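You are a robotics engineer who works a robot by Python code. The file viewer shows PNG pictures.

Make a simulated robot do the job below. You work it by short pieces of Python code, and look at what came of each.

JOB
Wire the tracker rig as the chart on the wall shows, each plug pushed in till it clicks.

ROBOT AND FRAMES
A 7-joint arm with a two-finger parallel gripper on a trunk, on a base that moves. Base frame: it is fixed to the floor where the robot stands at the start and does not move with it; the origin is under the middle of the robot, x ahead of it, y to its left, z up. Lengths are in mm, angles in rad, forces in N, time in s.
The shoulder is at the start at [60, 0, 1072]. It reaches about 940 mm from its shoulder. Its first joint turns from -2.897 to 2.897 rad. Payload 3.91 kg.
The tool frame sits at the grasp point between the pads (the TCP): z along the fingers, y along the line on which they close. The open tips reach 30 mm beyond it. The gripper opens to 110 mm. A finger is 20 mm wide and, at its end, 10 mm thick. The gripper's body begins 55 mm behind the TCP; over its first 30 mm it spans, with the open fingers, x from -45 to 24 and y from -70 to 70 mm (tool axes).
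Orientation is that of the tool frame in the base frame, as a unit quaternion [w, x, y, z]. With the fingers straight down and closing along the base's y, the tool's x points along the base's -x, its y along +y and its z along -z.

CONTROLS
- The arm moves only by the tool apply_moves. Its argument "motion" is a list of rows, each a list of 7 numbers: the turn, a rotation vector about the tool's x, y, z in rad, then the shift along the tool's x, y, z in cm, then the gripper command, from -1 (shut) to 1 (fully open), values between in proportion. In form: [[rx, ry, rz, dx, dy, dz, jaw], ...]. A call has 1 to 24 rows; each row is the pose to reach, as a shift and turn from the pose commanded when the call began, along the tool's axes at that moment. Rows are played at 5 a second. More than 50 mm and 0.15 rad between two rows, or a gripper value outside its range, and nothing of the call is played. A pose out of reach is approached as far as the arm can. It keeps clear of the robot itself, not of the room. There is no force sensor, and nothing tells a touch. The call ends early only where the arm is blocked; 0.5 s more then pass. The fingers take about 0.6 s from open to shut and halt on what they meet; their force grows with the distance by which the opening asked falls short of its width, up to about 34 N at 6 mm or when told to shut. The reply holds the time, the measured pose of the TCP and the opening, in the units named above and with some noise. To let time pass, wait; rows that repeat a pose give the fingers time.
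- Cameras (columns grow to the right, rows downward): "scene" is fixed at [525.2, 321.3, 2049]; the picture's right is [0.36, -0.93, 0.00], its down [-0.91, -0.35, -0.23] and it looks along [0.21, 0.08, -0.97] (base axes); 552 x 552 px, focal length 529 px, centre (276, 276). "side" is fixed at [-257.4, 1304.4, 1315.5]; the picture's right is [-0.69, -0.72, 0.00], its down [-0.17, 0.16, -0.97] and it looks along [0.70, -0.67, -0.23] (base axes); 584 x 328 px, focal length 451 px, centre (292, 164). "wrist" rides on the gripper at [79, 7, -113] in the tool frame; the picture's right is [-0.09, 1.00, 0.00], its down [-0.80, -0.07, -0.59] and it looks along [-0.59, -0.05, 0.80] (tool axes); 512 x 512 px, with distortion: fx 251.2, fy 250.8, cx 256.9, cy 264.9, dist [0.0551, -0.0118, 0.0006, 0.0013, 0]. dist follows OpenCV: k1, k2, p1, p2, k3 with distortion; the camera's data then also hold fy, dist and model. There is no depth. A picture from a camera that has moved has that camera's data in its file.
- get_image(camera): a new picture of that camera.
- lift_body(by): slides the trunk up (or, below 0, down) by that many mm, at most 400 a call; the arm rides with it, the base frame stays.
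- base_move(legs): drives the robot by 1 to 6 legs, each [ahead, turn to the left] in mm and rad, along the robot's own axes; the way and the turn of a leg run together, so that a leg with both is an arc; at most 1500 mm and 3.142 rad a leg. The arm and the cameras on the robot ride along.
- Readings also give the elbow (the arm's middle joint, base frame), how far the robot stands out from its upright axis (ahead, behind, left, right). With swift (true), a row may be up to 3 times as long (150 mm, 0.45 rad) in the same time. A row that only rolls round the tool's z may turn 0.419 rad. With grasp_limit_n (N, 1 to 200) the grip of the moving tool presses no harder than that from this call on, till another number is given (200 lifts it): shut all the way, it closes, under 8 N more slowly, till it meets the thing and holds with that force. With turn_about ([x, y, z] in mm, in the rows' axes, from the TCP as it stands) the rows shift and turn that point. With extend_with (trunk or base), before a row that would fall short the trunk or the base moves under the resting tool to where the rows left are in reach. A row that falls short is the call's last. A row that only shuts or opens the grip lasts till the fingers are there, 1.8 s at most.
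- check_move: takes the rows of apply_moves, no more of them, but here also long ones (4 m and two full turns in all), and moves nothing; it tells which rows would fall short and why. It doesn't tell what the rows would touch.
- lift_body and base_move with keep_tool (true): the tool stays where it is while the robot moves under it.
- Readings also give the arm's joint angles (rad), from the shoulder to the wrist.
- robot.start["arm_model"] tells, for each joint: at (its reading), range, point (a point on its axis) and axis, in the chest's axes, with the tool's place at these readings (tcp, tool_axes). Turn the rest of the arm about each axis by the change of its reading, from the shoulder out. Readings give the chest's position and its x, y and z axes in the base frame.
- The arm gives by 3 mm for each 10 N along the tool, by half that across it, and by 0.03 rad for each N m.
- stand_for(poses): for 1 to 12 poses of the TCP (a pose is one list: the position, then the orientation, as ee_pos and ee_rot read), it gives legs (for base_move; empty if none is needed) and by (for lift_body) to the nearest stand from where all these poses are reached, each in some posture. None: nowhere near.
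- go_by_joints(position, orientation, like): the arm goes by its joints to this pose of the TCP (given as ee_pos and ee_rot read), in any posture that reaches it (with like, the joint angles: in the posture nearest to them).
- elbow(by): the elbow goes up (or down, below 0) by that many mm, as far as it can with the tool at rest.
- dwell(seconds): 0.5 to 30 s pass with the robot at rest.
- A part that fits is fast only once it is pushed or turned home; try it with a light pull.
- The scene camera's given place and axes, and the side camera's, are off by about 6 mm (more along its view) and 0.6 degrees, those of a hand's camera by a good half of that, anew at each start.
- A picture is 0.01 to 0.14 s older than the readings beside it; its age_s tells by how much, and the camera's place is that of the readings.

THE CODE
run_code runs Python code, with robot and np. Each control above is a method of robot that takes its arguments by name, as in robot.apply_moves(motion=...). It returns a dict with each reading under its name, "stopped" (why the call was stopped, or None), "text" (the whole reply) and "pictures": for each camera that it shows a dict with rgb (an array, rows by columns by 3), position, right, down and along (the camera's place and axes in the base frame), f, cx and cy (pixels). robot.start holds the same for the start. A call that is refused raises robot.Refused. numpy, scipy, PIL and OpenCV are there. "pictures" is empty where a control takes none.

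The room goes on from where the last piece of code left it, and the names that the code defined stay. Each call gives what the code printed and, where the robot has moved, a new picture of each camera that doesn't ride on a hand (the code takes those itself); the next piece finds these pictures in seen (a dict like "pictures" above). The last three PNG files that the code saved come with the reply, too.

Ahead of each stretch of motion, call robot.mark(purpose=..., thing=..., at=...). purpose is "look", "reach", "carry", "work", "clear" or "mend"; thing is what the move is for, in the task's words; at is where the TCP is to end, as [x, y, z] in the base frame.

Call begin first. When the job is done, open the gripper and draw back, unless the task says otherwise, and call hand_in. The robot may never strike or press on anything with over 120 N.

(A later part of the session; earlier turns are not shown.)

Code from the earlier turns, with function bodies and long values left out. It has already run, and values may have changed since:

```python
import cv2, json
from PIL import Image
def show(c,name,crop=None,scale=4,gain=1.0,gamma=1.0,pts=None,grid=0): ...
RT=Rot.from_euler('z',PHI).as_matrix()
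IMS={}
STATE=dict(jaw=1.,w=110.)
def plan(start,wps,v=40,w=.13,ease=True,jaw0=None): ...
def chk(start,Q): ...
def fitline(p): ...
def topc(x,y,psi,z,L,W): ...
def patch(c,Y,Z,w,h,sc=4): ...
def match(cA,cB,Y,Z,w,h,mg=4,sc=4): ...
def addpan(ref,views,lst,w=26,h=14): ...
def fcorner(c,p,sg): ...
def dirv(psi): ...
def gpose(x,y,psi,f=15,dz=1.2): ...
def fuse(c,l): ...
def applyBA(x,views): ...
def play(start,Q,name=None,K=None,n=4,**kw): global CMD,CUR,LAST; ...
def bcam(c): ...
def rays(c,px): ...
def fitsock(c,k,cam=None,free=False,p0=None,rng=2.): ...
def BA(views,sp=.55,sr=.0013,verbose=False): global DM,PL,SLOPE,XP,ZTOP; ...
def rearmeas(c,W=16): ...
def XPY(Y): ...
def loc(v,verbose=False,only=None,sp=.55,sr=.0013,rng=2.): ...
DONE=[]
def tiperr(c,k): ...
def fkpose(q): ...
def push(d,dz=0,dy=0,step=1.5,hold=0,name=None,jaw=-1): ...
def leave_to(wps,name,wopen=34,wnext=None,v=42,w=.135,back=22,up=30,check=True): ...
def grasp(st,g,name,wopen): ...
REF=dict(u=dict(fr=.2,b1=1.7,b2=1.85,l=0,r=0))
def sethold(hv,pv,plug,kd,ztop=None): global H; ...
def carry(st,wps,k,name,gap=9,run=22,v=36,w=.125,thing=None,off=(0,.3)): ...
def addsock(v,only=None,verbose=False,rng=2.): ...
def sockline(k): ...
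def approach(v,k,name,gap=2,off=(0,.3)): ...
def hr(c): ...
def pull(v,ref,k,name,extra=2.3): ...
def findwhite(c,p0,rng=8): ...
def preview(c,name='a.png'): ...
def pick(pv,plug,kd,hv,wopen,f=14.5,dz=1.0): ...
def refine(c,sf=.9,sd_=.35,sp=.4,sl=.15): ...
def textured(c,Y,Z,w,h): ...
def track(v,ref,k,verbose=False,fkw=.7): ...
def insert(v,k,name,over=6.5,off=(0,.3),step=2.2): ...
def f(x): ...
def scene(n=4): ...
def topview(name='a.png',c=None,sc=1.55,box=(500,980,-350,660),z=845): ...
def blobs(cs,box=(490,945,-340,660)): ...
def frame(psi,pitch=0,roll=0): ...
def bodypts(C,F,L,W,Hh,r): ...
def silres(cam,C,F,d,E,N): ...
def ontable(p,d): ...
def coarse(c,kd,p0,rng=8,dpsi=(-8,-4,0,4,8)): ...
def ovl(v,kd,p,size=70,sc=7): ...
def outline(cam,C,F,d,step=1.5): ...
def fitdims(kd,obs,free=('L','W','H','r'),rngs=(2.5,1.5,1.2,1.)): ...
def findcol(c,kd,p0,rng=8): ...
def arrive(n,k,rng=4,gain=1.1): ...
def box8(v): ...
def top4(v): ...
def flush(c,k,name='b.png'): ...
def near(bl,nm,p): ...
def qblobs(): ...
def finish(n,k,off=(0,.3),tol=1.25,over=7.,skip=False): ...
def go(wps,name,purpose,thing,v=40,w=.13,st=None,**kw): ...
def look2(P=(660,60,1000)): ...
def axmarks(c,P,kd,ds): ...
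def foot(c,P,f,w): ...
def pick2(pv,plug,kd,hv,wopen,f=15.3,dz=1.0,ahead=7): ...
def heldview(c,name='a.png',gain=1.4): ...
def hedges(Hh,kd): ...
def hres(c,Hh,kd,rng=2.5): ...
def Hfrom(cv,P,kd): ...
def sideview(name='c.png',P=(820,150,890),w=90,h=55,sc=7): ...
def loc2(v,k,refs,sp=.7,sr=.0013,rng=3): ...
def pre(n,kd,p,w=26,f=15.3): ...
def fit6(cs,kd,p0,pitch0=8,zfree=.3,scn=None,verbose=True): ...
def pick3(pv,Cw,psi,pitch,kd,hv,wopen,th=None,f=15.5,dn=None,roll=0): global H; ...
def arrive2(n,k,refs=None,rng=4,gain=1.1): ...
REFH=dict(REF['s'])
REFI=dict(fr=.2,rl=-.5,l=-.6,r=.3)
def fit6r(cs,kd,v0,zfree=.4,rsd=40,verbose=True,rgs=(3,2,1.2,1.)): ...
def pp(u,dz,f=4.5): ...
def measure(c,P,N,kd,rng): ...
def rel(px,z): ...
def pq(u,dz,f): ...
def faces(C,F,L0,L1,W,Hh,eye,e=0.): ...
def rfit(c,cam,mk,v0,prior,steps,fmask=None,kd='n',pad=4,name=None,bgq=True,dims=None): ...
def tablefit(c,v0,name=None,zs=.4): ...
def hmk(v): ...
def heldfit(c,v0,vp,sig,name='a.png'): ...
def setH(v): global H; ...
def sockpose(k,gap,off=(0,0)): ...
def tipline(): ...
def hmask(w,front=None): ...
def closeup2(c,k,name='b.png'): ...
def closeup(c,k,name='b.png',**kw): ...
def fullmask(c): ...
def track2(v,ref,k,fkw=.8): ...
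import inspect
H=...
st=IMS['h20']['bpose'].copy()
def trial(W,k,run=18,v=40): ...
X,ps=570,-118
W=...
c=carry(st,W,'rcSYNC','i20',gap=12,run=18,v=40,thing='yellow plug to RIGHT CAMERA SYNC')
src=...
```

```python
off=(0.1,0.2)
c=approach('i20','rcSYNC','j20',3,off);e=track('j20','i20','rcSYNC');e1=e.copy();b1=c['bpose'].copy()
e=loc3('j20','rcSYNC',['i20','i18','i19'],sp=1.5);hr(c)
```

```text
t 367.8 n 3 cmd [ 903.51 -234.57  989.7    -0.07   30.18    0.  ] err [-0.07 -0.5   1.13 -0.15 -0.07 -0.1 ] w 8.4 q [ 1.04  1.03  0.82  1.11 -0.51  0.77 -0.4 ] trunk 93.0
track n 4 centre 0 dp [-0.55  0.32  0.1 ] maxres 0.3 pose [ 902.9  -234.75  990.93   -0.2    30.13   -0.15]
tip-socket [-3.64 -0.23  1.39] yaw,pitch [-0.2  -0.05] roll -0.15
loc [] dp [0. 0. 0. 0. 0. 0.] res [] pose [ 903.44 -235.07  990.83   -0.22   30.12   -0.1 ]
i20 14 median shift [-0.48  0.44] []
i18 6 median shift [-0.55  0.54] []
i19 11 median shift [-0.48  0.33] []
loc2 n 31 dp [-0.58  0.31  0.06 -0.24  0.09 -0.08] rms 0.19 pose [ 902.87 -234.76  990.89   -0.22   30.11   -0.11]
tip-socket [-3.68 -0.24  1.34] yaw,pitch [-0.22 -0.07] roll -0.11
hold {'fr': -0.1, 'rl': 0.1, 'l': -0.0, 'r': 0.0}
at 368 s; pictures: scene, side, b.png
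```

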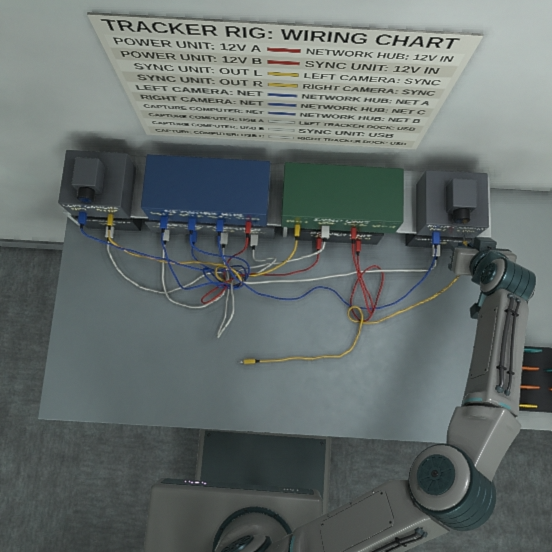

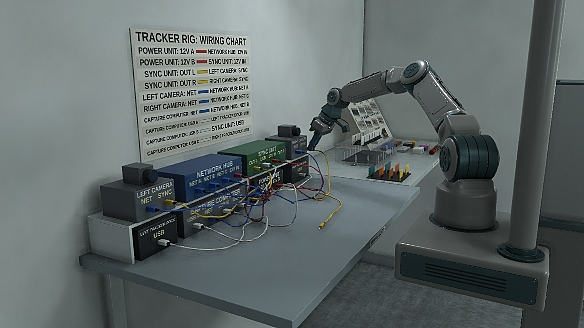

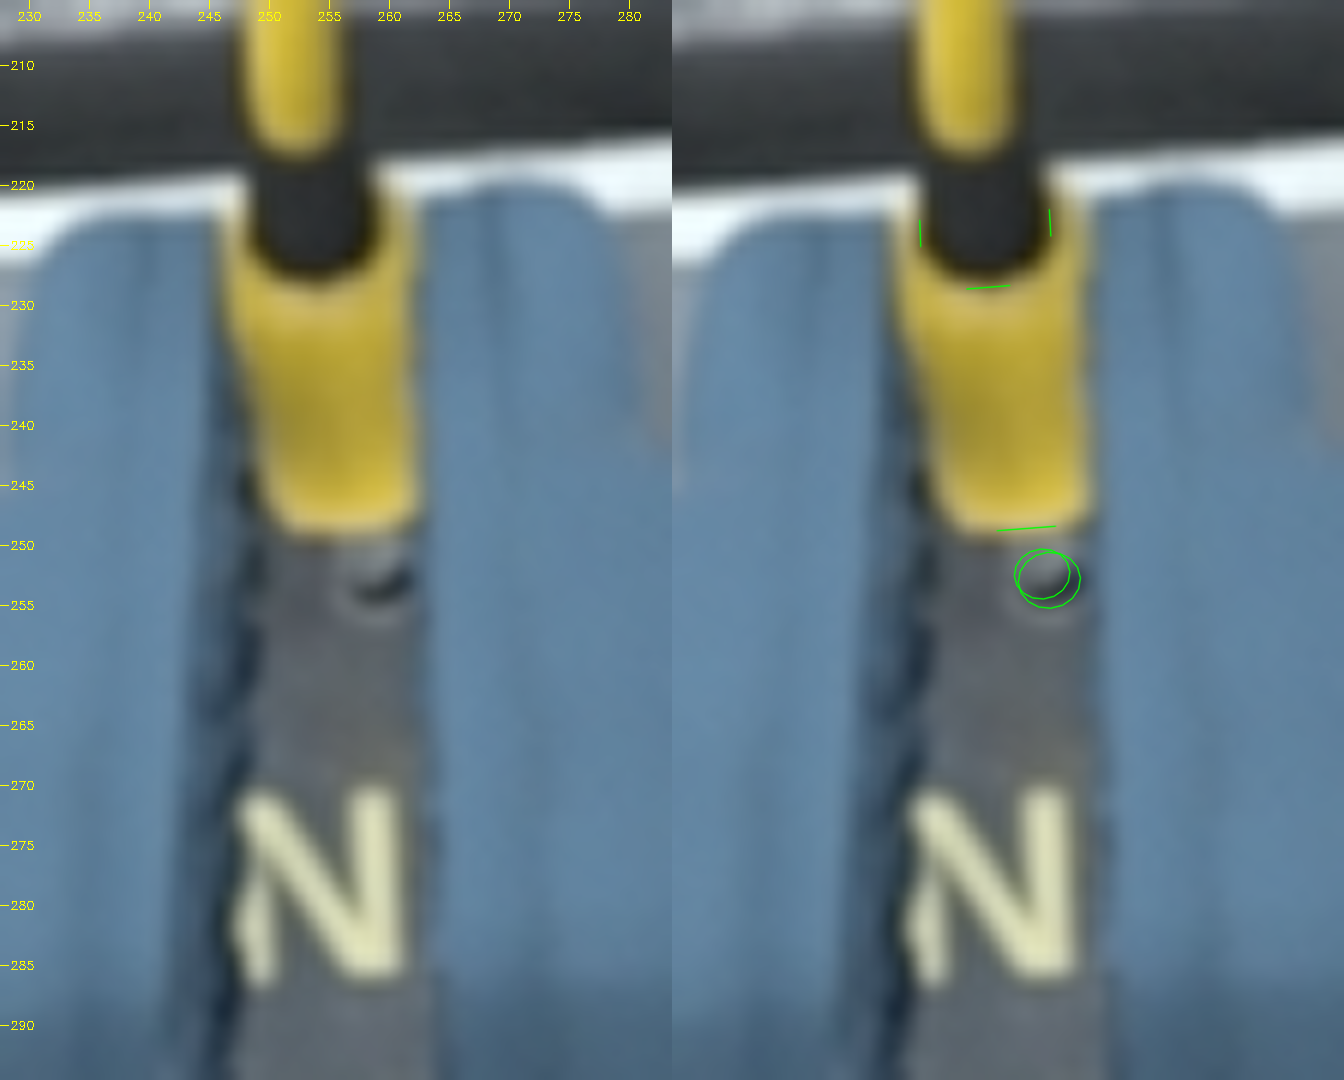

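```python
ok=finish(20,'rcSYNC',off=(0.15,0.1),skip=True);print(ok,DONE)
```

```text
t 370.5 n 12 cmd [ 927.51 -234.52  989.6    -0.07   30.18    0.  ] err [-8.46 -0.34  1.29  0.22 -0.92  0.26] w 8.4 q [ 0.98  1.08  0.81  0.99 -0.51  0.84 -0.42] trunk 93.0
track n 3 centre 0 dp [0.61 0.09 0.08] maxres 0.4 pose [ 919.66 -234.77  990.97    0.17   29.2     0.22]
tip-socket [12.71  0.17  0.77] yaw,pitch [ 0.17 -0.99] roll 0.22
hold {'fr': -0.0, 'rl': 0.2, 'l': -0.0, 'r': 0.0}
depth measure 14.35 of 14.0
t 371.6 n 4 cmd [ 916.86 -234.52  989.6    -0.07   30.18    0.  ] err [ 2.53 -0.28  0.05  0.02  0.34 -0.1 ] w 8.4 q [ 1.    1.06  0.81  1.04 -0.51  0.8  -0.41] trunk 93.0
track n 3 centre 0 dp [-0.4   0.33  0.54] maxres 0.3 pose [ 918.99 -234.47  990.2    -0.05   30.53   -0.11]
tip-socket [12.63  0.17  0.94] yaw,pitch [-0.05  0.34] roll -0.11
hold {'fr': -0.0, 'rl': 0.1, 'l': -0.0, 'r': 0.0}
HOLDS
True ['ccB', 'rdUSB', 'ccC', 'pwA', 'syUSB', 'hub12', 'ldUSB', 'ccA', 'syL', 'ccNET', 'hubB', 'lcSYNC', 'hubA', 'lcNET', 'hubC', 'pwB', 'rcNET', 'sy12', 'rcSYNC']
at 372 s; pictures: scene, side, b.png
```

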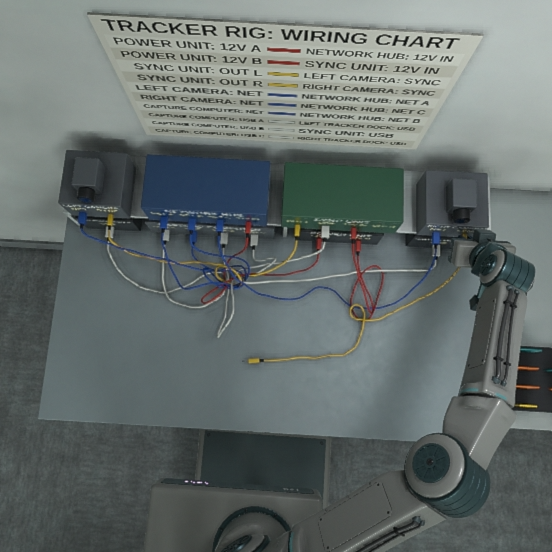

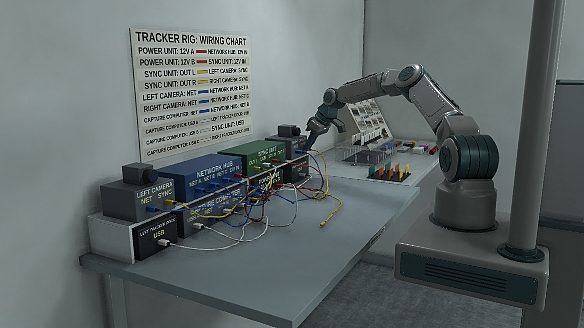

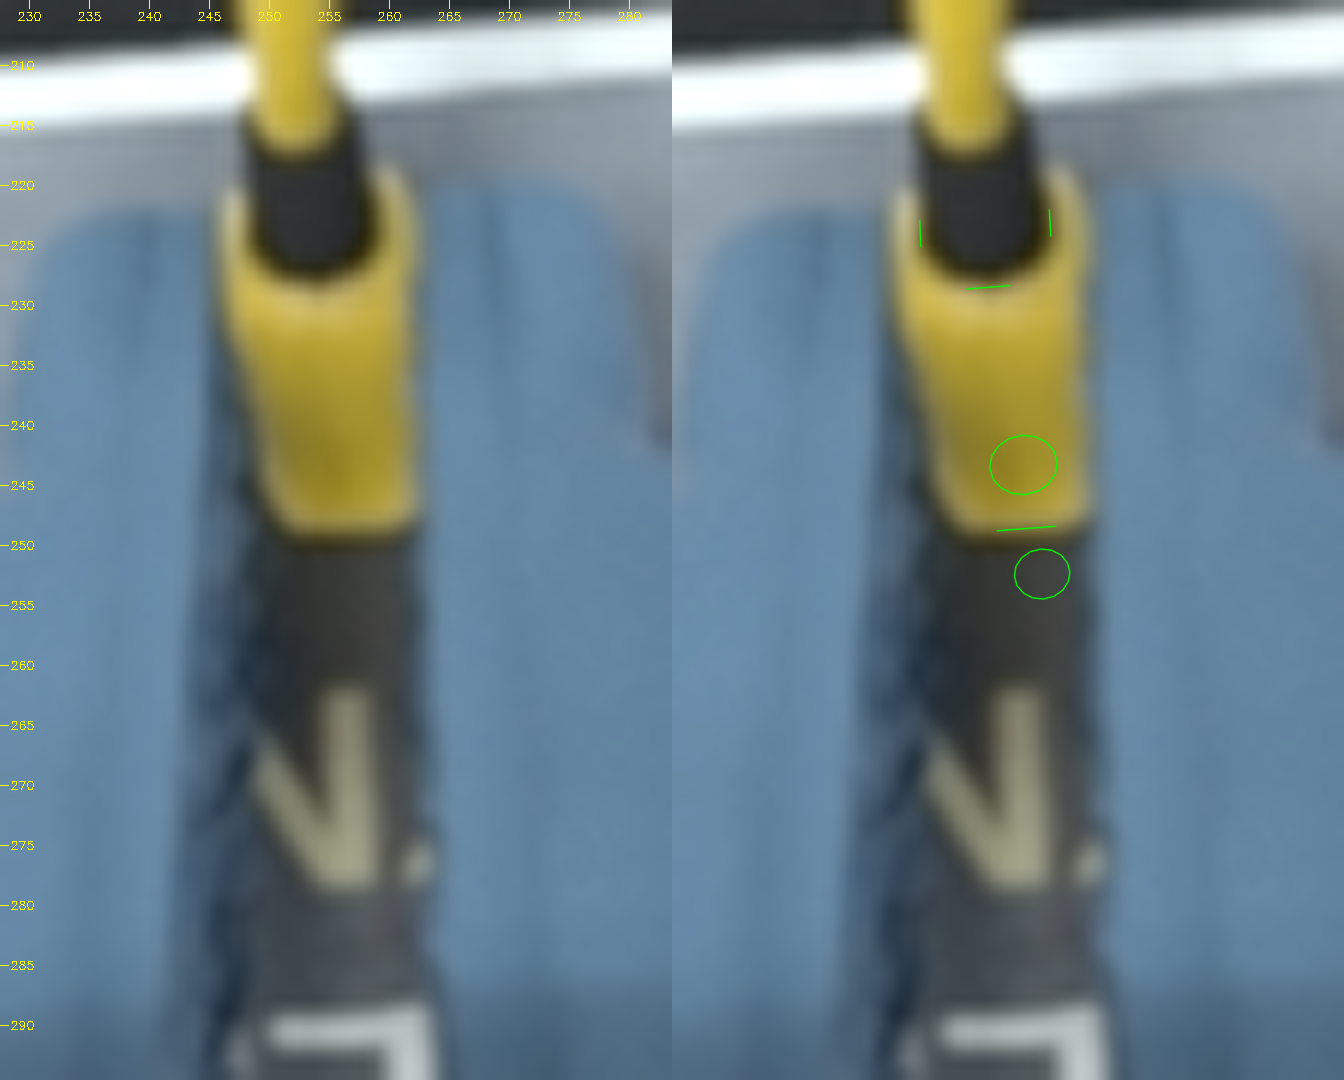

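```python
bl=blobs(scene());p=near(bl,'yel',np.array([660,205,95.]));print(p)
g=gpose(*p,f=15.3,dz=40)
STATE.update(next='yellow plug',sock=None)
c=leave_to([[800,-190,1070,18,30],[680,60,1030,72,30],g+[2,-8,38,-3,0,0],g],'p21',wopen=21,wnext=21,v=47,w=.14)
if c is not None:
    REF['s']=REFH
    P=pre(21,'s',p,21);print(P,LAST['elbow'])
    topview('c.png')
```

```text
red [936.8  64.4] axis 177 area 185
red [936.3 -23.6] axis 106 area 342
red [867.7 -34. ] axis 17 area 736
red [661.8 199.1] axis 96 area 195
yel [661.7 199.2] axis 96 area 228
blue [935.7 361. ] axis 172 area 278
[661.75 199.19  95.91]
t 376.4 n 17 cmd [663.32 183.97 911.8   95.91  30.     0.  ] err [-0.88 -0.05 -1.6   0.03  0.11  0.04] w 20.7 q [ 1.17  1.    1.24  2.21 -0.65  0.72 -1.24] trunk 93.0
loc [] dp [0. 0. 0. 0. 0. 0.] res [] pose [662.44 183.92 910.2   95.94  30.11   0.04]
s plug [660.75 198.03  95.58] rms 0.29 n 43
[660.75 198.03  95.58] [460.0, 23.3, 1265.4]
at 376 s; pictures: scene, side, a.png, b.png, c.png
```

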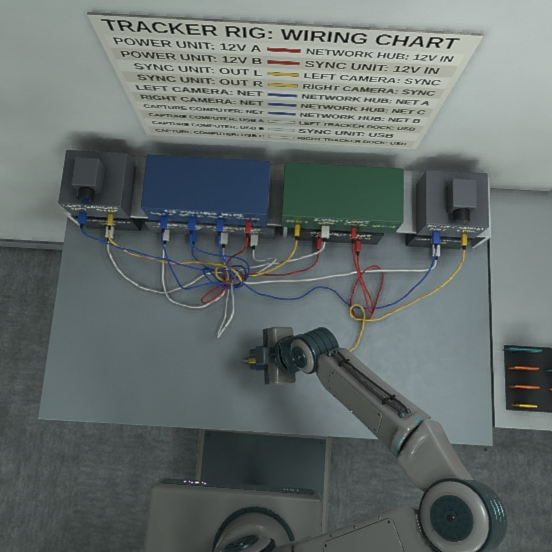

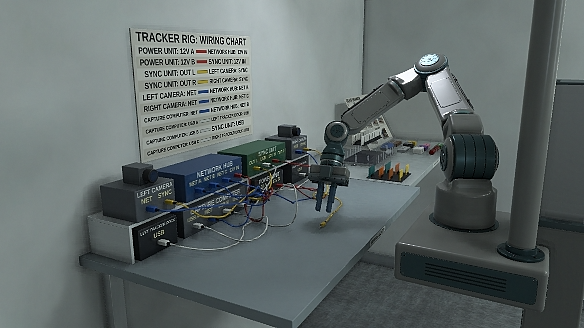

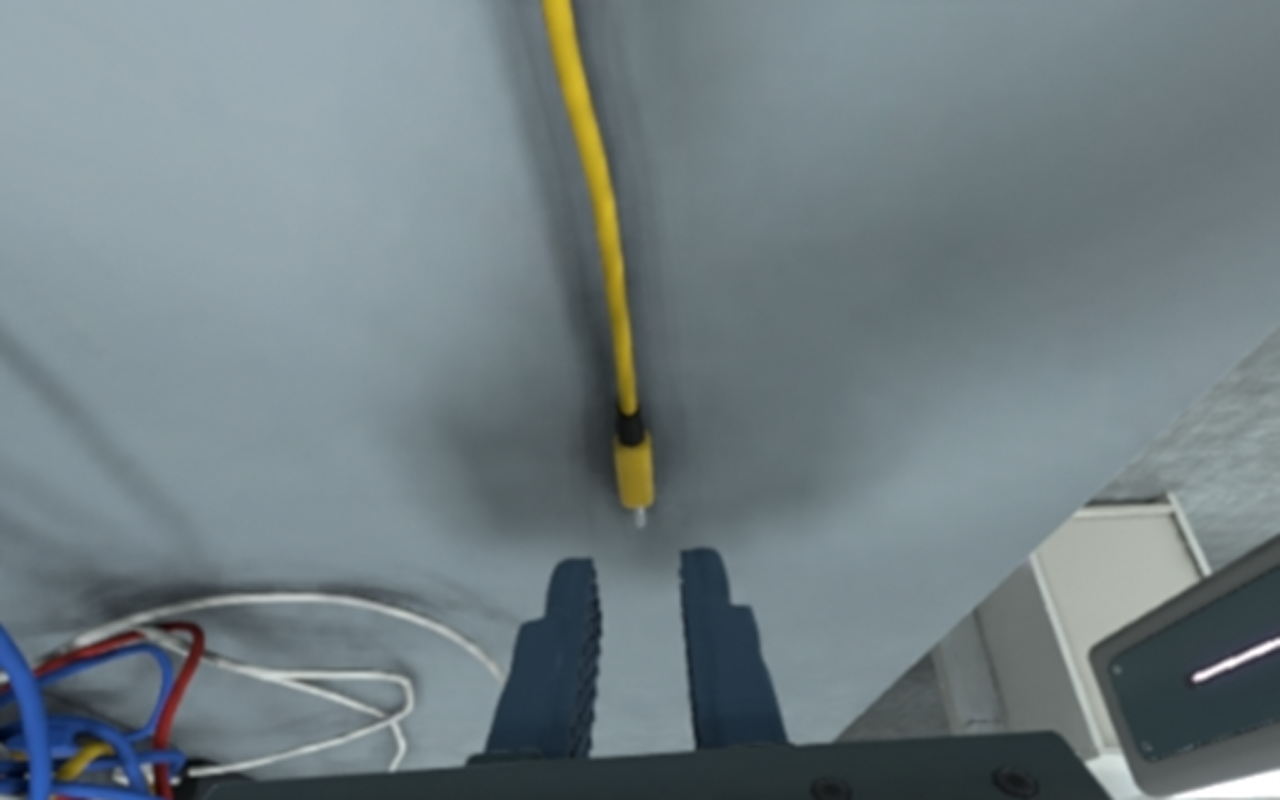

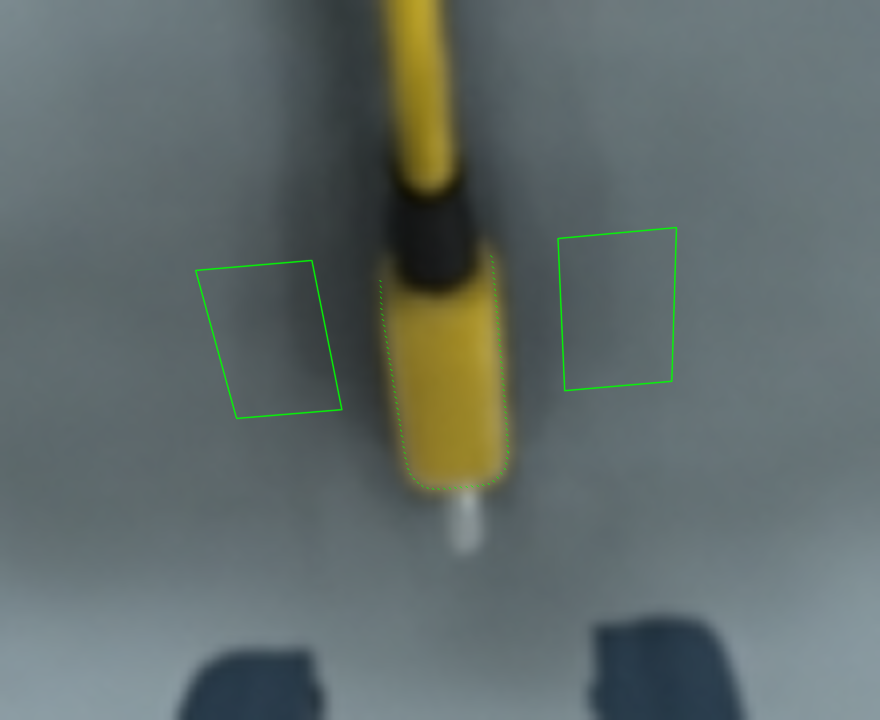

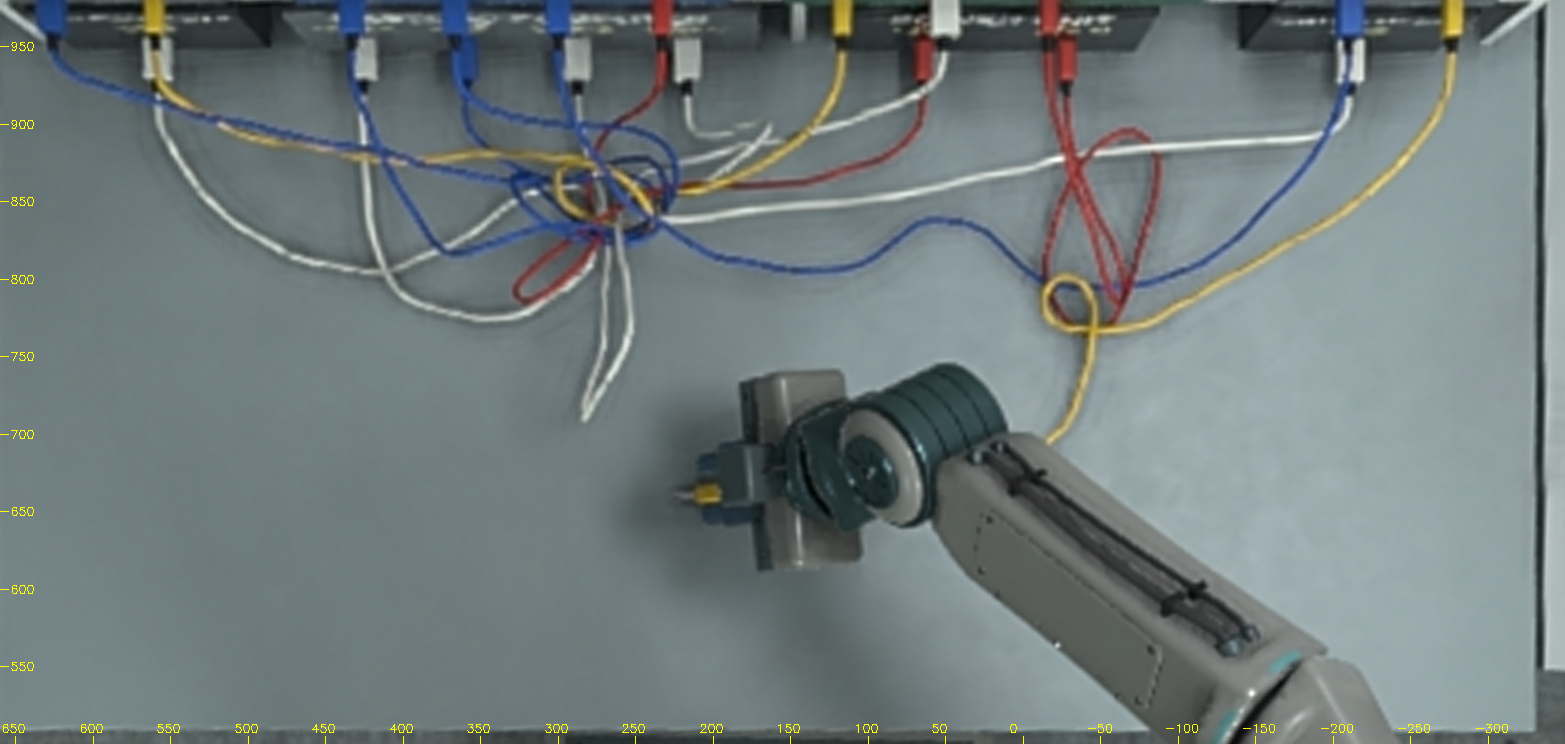

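```python
c=pick('p21',P,'s','h21',21,f=15.3,dz=.9)
print(H)
refine(c,sd_=.5,sp=.5);heldview(c,'a.png',gain=1.9);print(H, sockpose('syR',12))
sideview('b.png',P=(850,-50,920),w=50,h=40,sc=11)
```

```text
t 378.6 n 7 cmd [662.24 182.8  872.7   95.58  30.     0.  ] err [ 1.32 -0.31  0.95 -0.27  0.08  0.01] w 8.7 q [ 1.12  1.04  1.14  2.21 -0.71  0.65 -1.23] trunk 93.0
pose [663.29 182.64 873.76  95.28  30.05  -0.  ] fwd 15.56 down 27.96
res-ref {'fr': 0.1, 'rl': 0.9, 'l': 0.0, 'r': 0.0}
{'C': array([ 0.53,  0.  , 31.99]), 'ax': array([-0.87,  0.  ,  0.5 ]), 'tip': 26.8, 'kd': 's'}
refine fwd,up,pitch,lat [ 0.28  0.06 -0.25 -0.01]
hold {'fr': -0.1, 'rl': 0.5, 'l': 0.05, 'r': -0.0}
{'C': array([ 0.26, -0.01, 32.09]), 'ax': array([-0.86,  0.  ,  0.5 ]), 'tip': 26.8, 'kd': 's'} [892.67 -59.69 992.07  -0.07  30.3    0.  ]
at 379 s; pictures: scene, side, a.png, b.png
```

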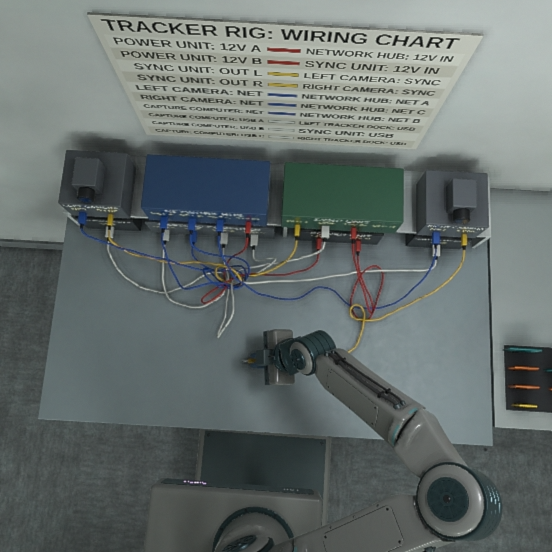

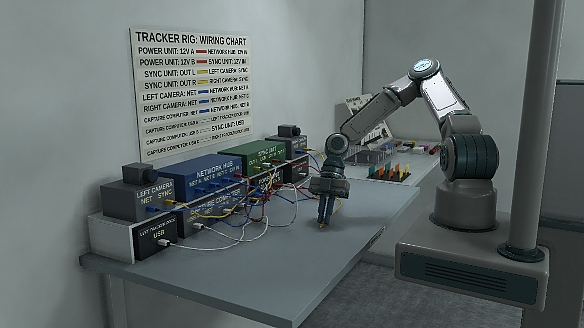

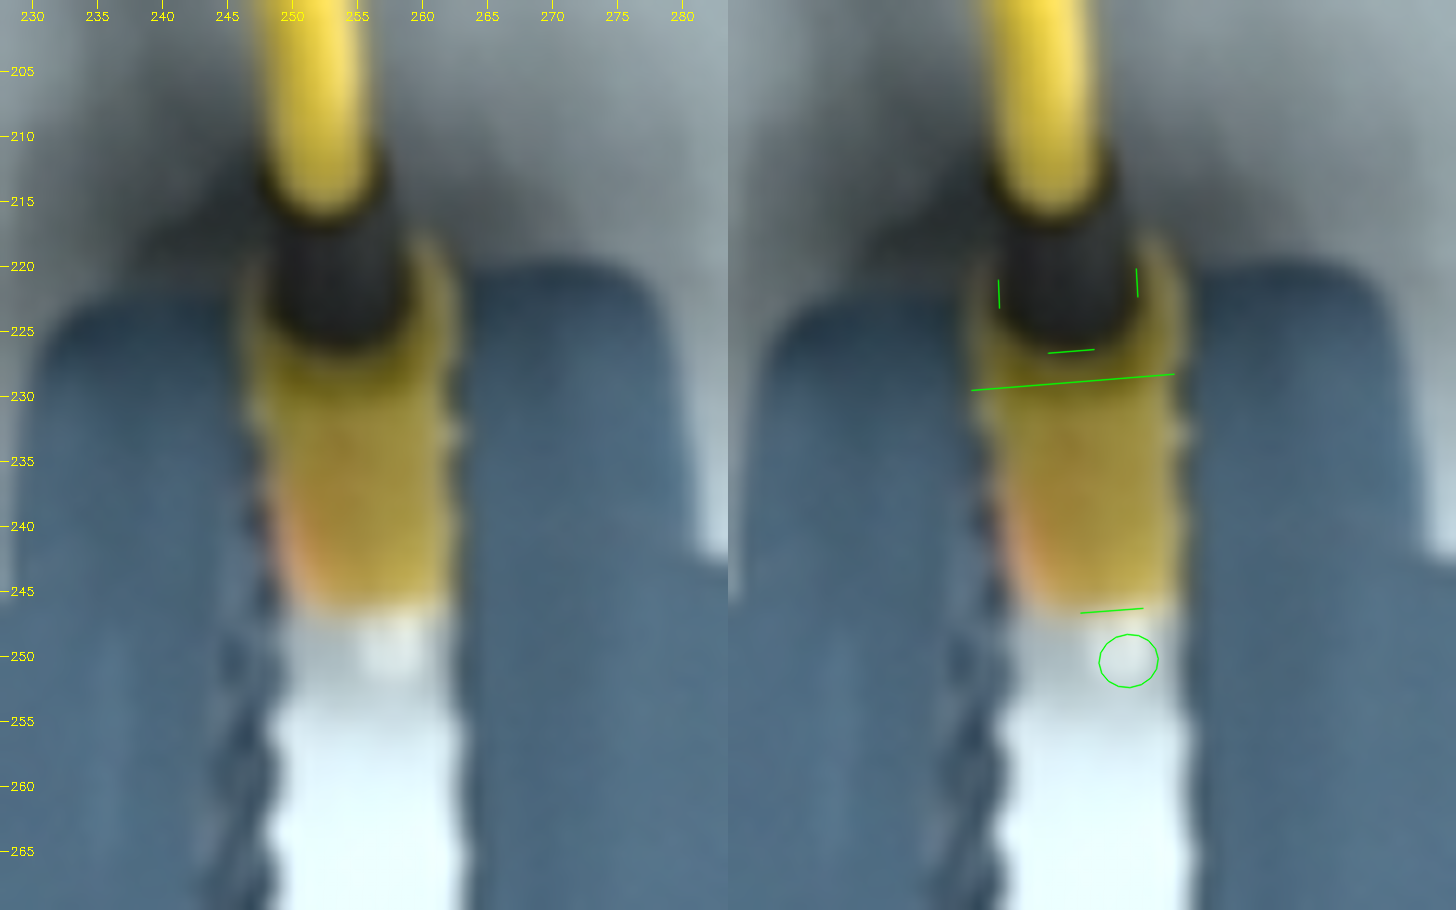

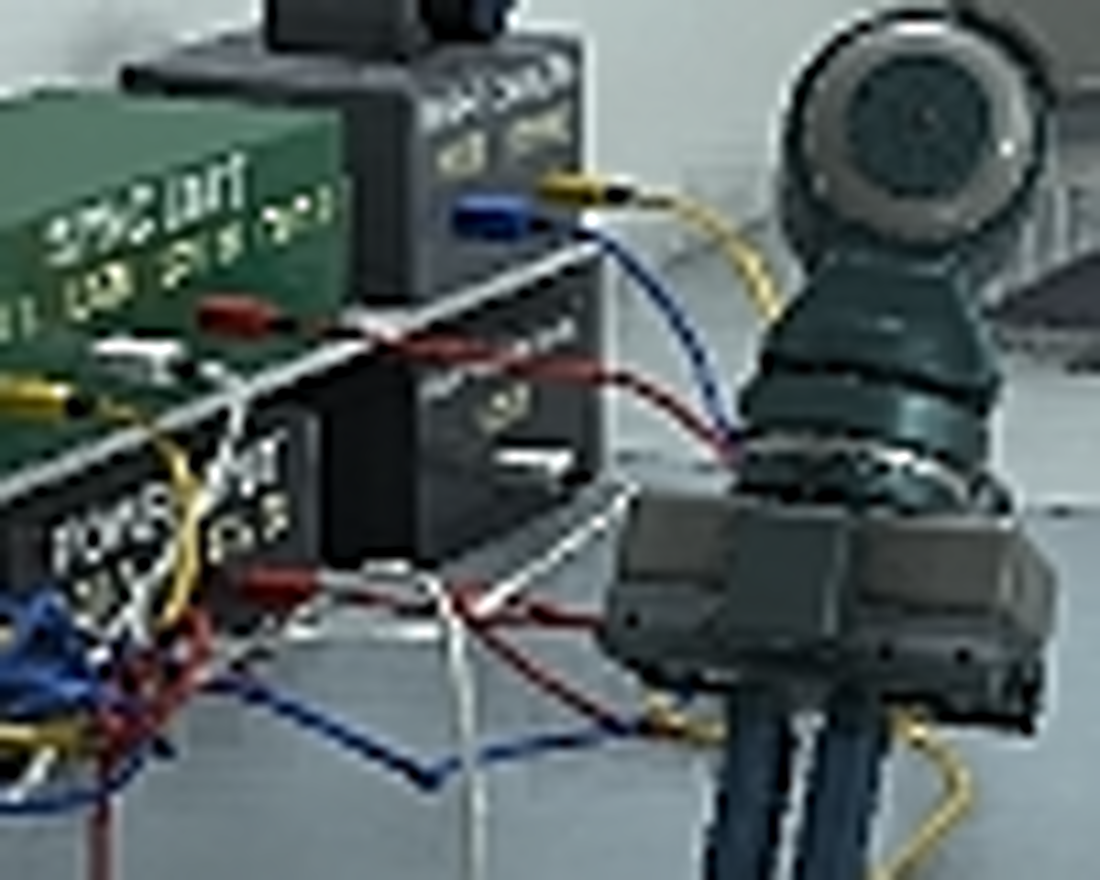

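```python
st=IMS['h21']['bpose'].copy()
W=[st+[1,-3,30,-2,0,0],[685,100,960,70,30,0],[755,-35,1045,24,30,0],[835,-60,1028,2,30,0]]
c=carry(st,W,'syR','i21',gap=12,run=16,thing='yellow plug to SYNC UNIT OUT R')
if c is not None:
    REF['s']=REFI;refine(c);c.pop('mask',None)
    e=loc3('i21','syR',['i18','i19','i20'],sp=1.5);show(c,'a.png',(0,0,512,330),2.5,gain=1.1);topview('c.png')
```

```text
t 383.0 n 20 cmd [892.67 -59.69 992.37  -0.07  30.3    0.  ] err [ 2.47  1.12  0.55  0.15 -0.08 -0.38] w 8.7 q [ 0.84  0.72  0.63  1.6  -0.43  0.45 -0.12] trunk 93.0
elbow [467.4, 125.9, 1338.3]
refine fwd,up,pitch,lat [ 0.34  0.1  -0.08 -0.04]
hold {'fr': 0.0, 'rl': 0.2, 'l': 0.2, 'r': -0.1}
loc [] dp [0. 0. 0. 0. 0. 0.] res [] pose [895.14 -58.57 992.92   0.08  30.23  -0.38]
i18 13 median shift [0.35 0.39] []
i19 27 median shift [0.04 0.43] []
i20 12 median shift [0.6  0.32] []
loc2 n 52 dp [-0.48 -0.31  0.01 -0.42  0.1   0.59] rms 0.16 pose [894.65 -58.89 992.92   0.12  30.22  -0.4 ]
tip-socket [-9.71  0.71  0.85] yaw,pitch [ 0.12 -0.16] roll -0.40
at 383 s; pictures: scene, side, b.png, a.png, c.png
```

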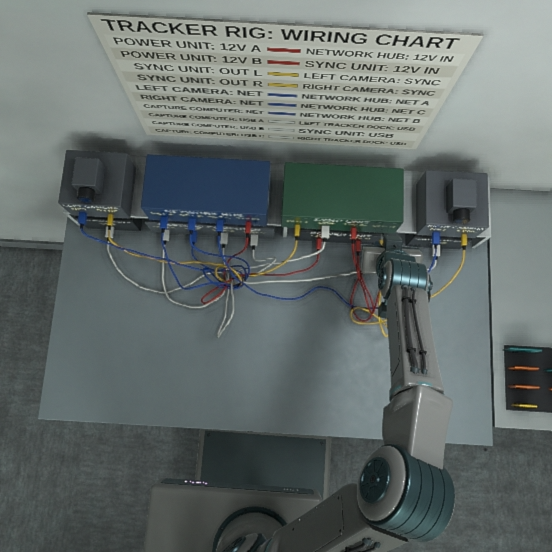

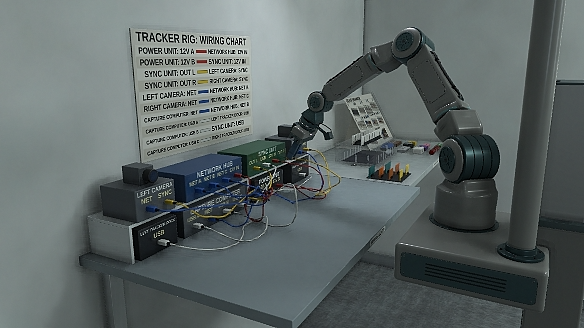

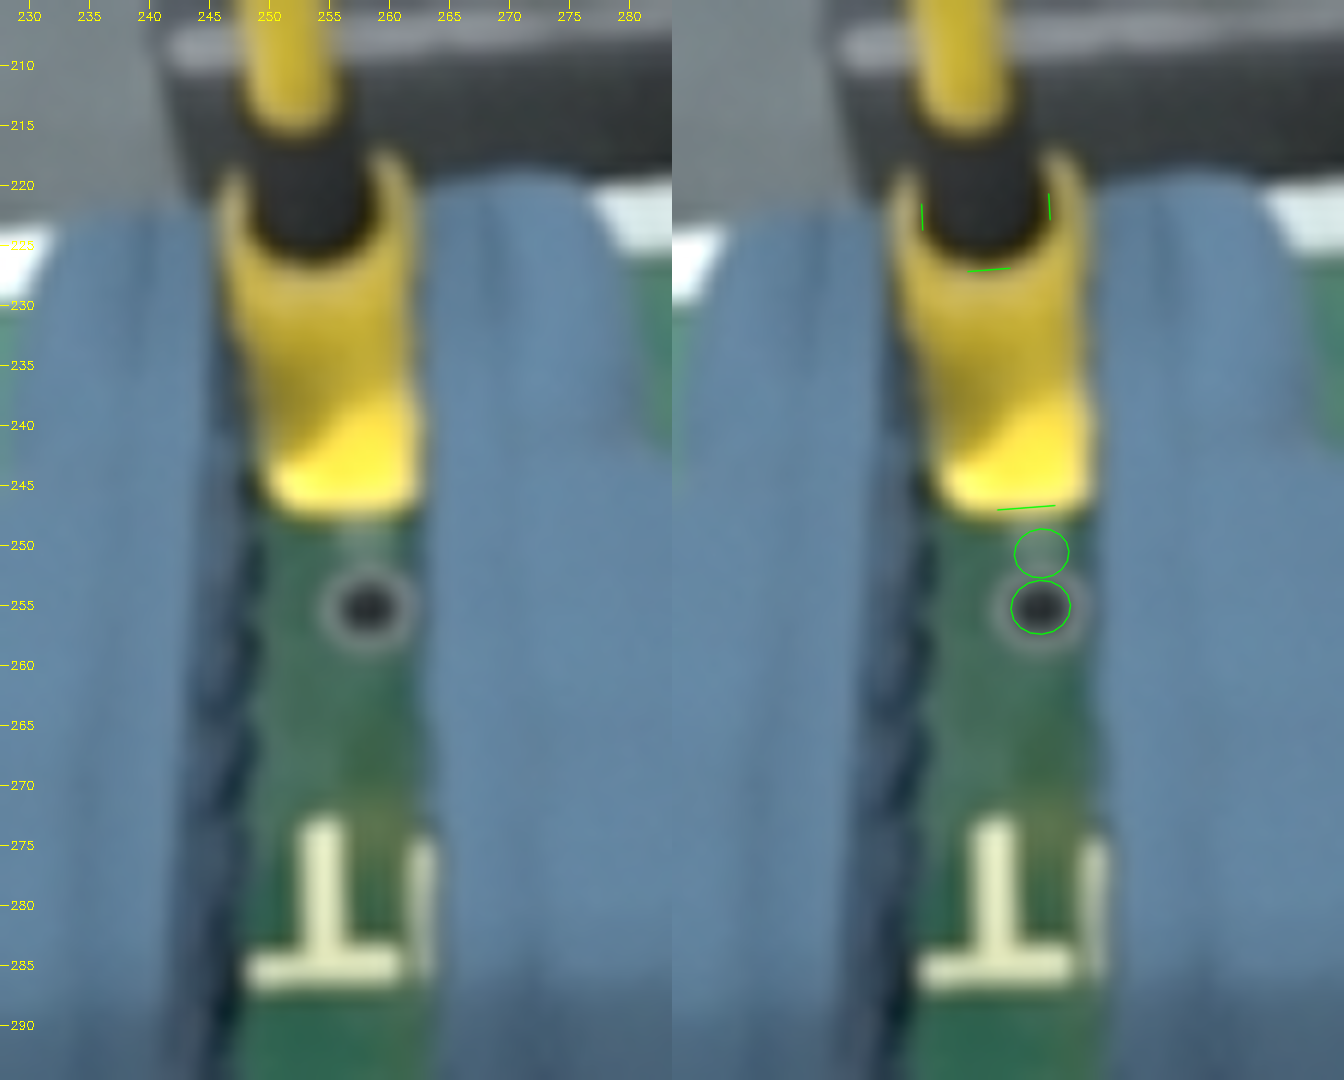

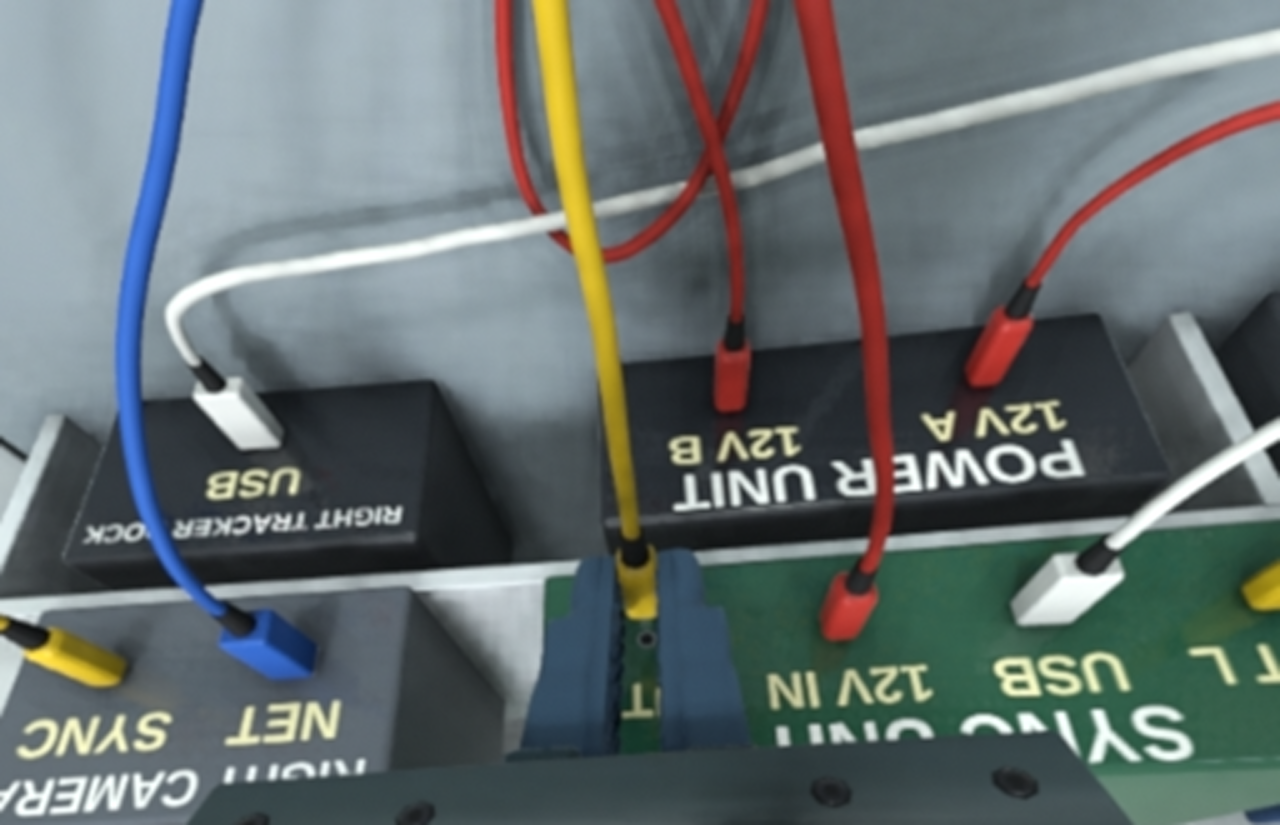

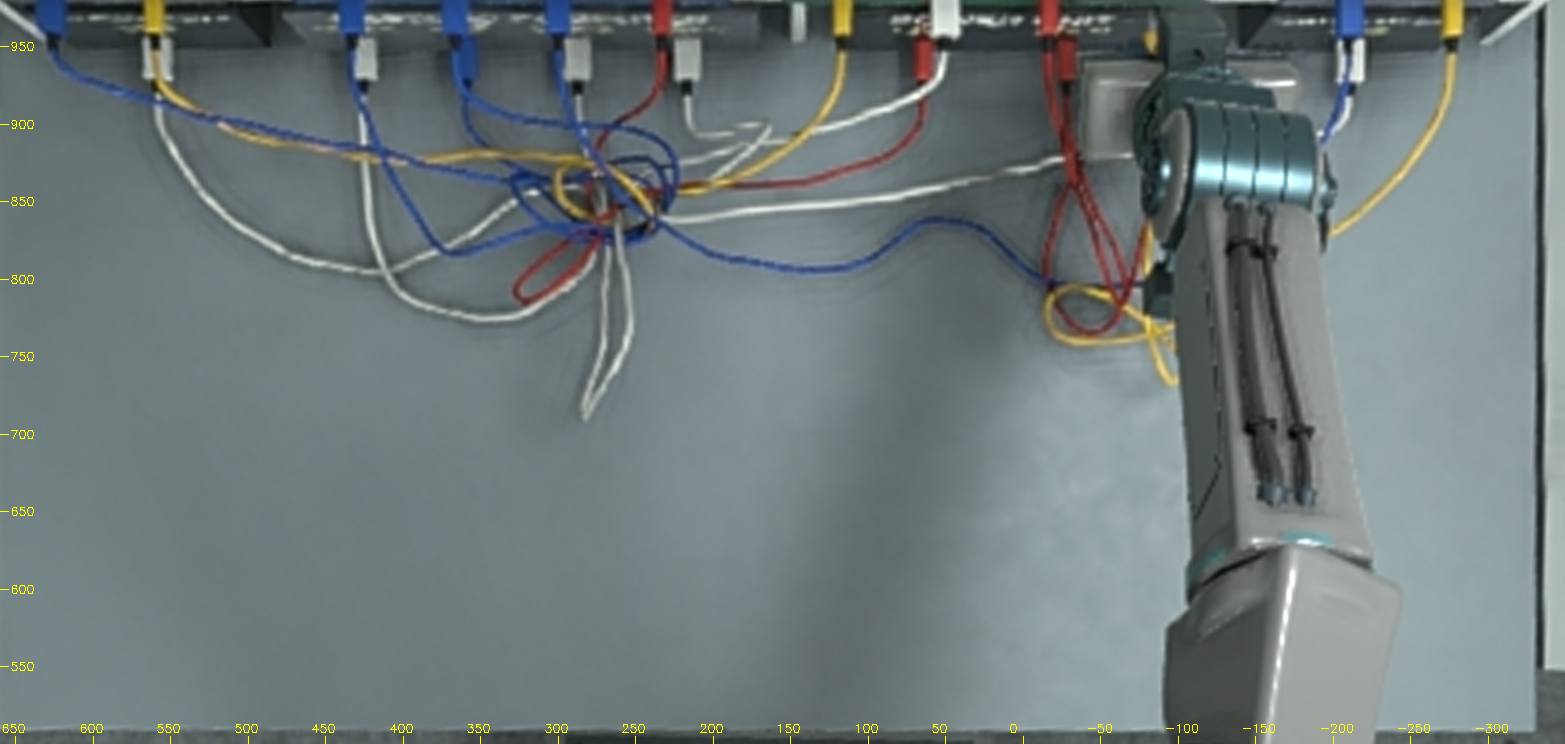

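```python
ok=finish(21,'syR',off=(0.1,0.15));print(ok,DONE)
Image.fromarray(np.vstack([np.hstack([cv2.resize(flush(IMS['i21'],k,None),(760,380)) for k in ks]) for ks in(('rcSYNC','rcNET'),('sy12','pwB'))])).save('c.png')
```

```text
t 384.0 n 3 cmd [901.29 -59.55 992.1   -0.07  30.38   0.  ] err [-0.86 -0.64  0.42  0.18  0.3   0.13] w 8.7 q [ 0.84  0.73  0.64  1.58 -0.42  0.46 -0.12] trunk 93.0
track n 13 centre 0 dp [-0.09  0.4   0.29] maxres 0.4 pose [900.34 -59.79 992.81   0.09  30.66   0.15]
tip-socket [-3.82  0.06  1.06] yaw,pitch [0.09 0.27] roll 0.15
t 386.7 n 12 cmd [925.29 -59.55 992.1   -0.07  30.38   0.  ] err [-6.37  0.78 -0.06  0.01 -0.99  0.15] w 8.7 q [ 0.78  0.78  0.61  1.49 -0.43  0.52 -0.11] trunk 93.0
track n 11 centre 0 dp [ 0.23 -0.92  0.41] maxres 0.4 pose [919.15 -59.69 992.45  -0.07  29.37   0.08]
tip-socket [14.37  0.   -0.26] yaw,pitch [-0.07 -1.01] roll 0.08
hold {'fr': 0.1, 'rl': 0.1, 'l': 0.2, 'r': 0.0}
depth measure 13.82 of 14.0
t 387.6 n 3 cmd [916.35 -59.55 992.1   -0.07  30.38   0.  ] err [ 2.04 -0.5  -1.46 -0.18  0.02 -0.03] w 8.7 q [ 0.81  0.77  0.64  1.51 -0.46  0.49 -0.08] trunk 93.0
track n 11 centre 0 dp [0.29 0.55 1.17] maxres 0.3 pose [918.68 -59.5  991.82  -0.19  30.4   -0.07]
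tip-socket [14.4   0.04 -0.13] yaw,pitch [-0.19  0.02] roll -0.07
hold {'fr': 0.0, 'rl': 0.2, 'l': 0.2, 'r': 0.0}
HOLDS
True ['ccB', 'rdUSB', 'ccC', 'pwA', 'syUSB', 'hub12', 'ldUSB', 'ccA', 'syL', 'ccNET', 'hubB', 'lcSYNC', 'hubA', 'lcNET', 'hubC', 'pwB', 'rcNET', 'sy12', 'rcSYNC', 'syR']
at 388 s; pictures: scene, side, b.png, c.png
```

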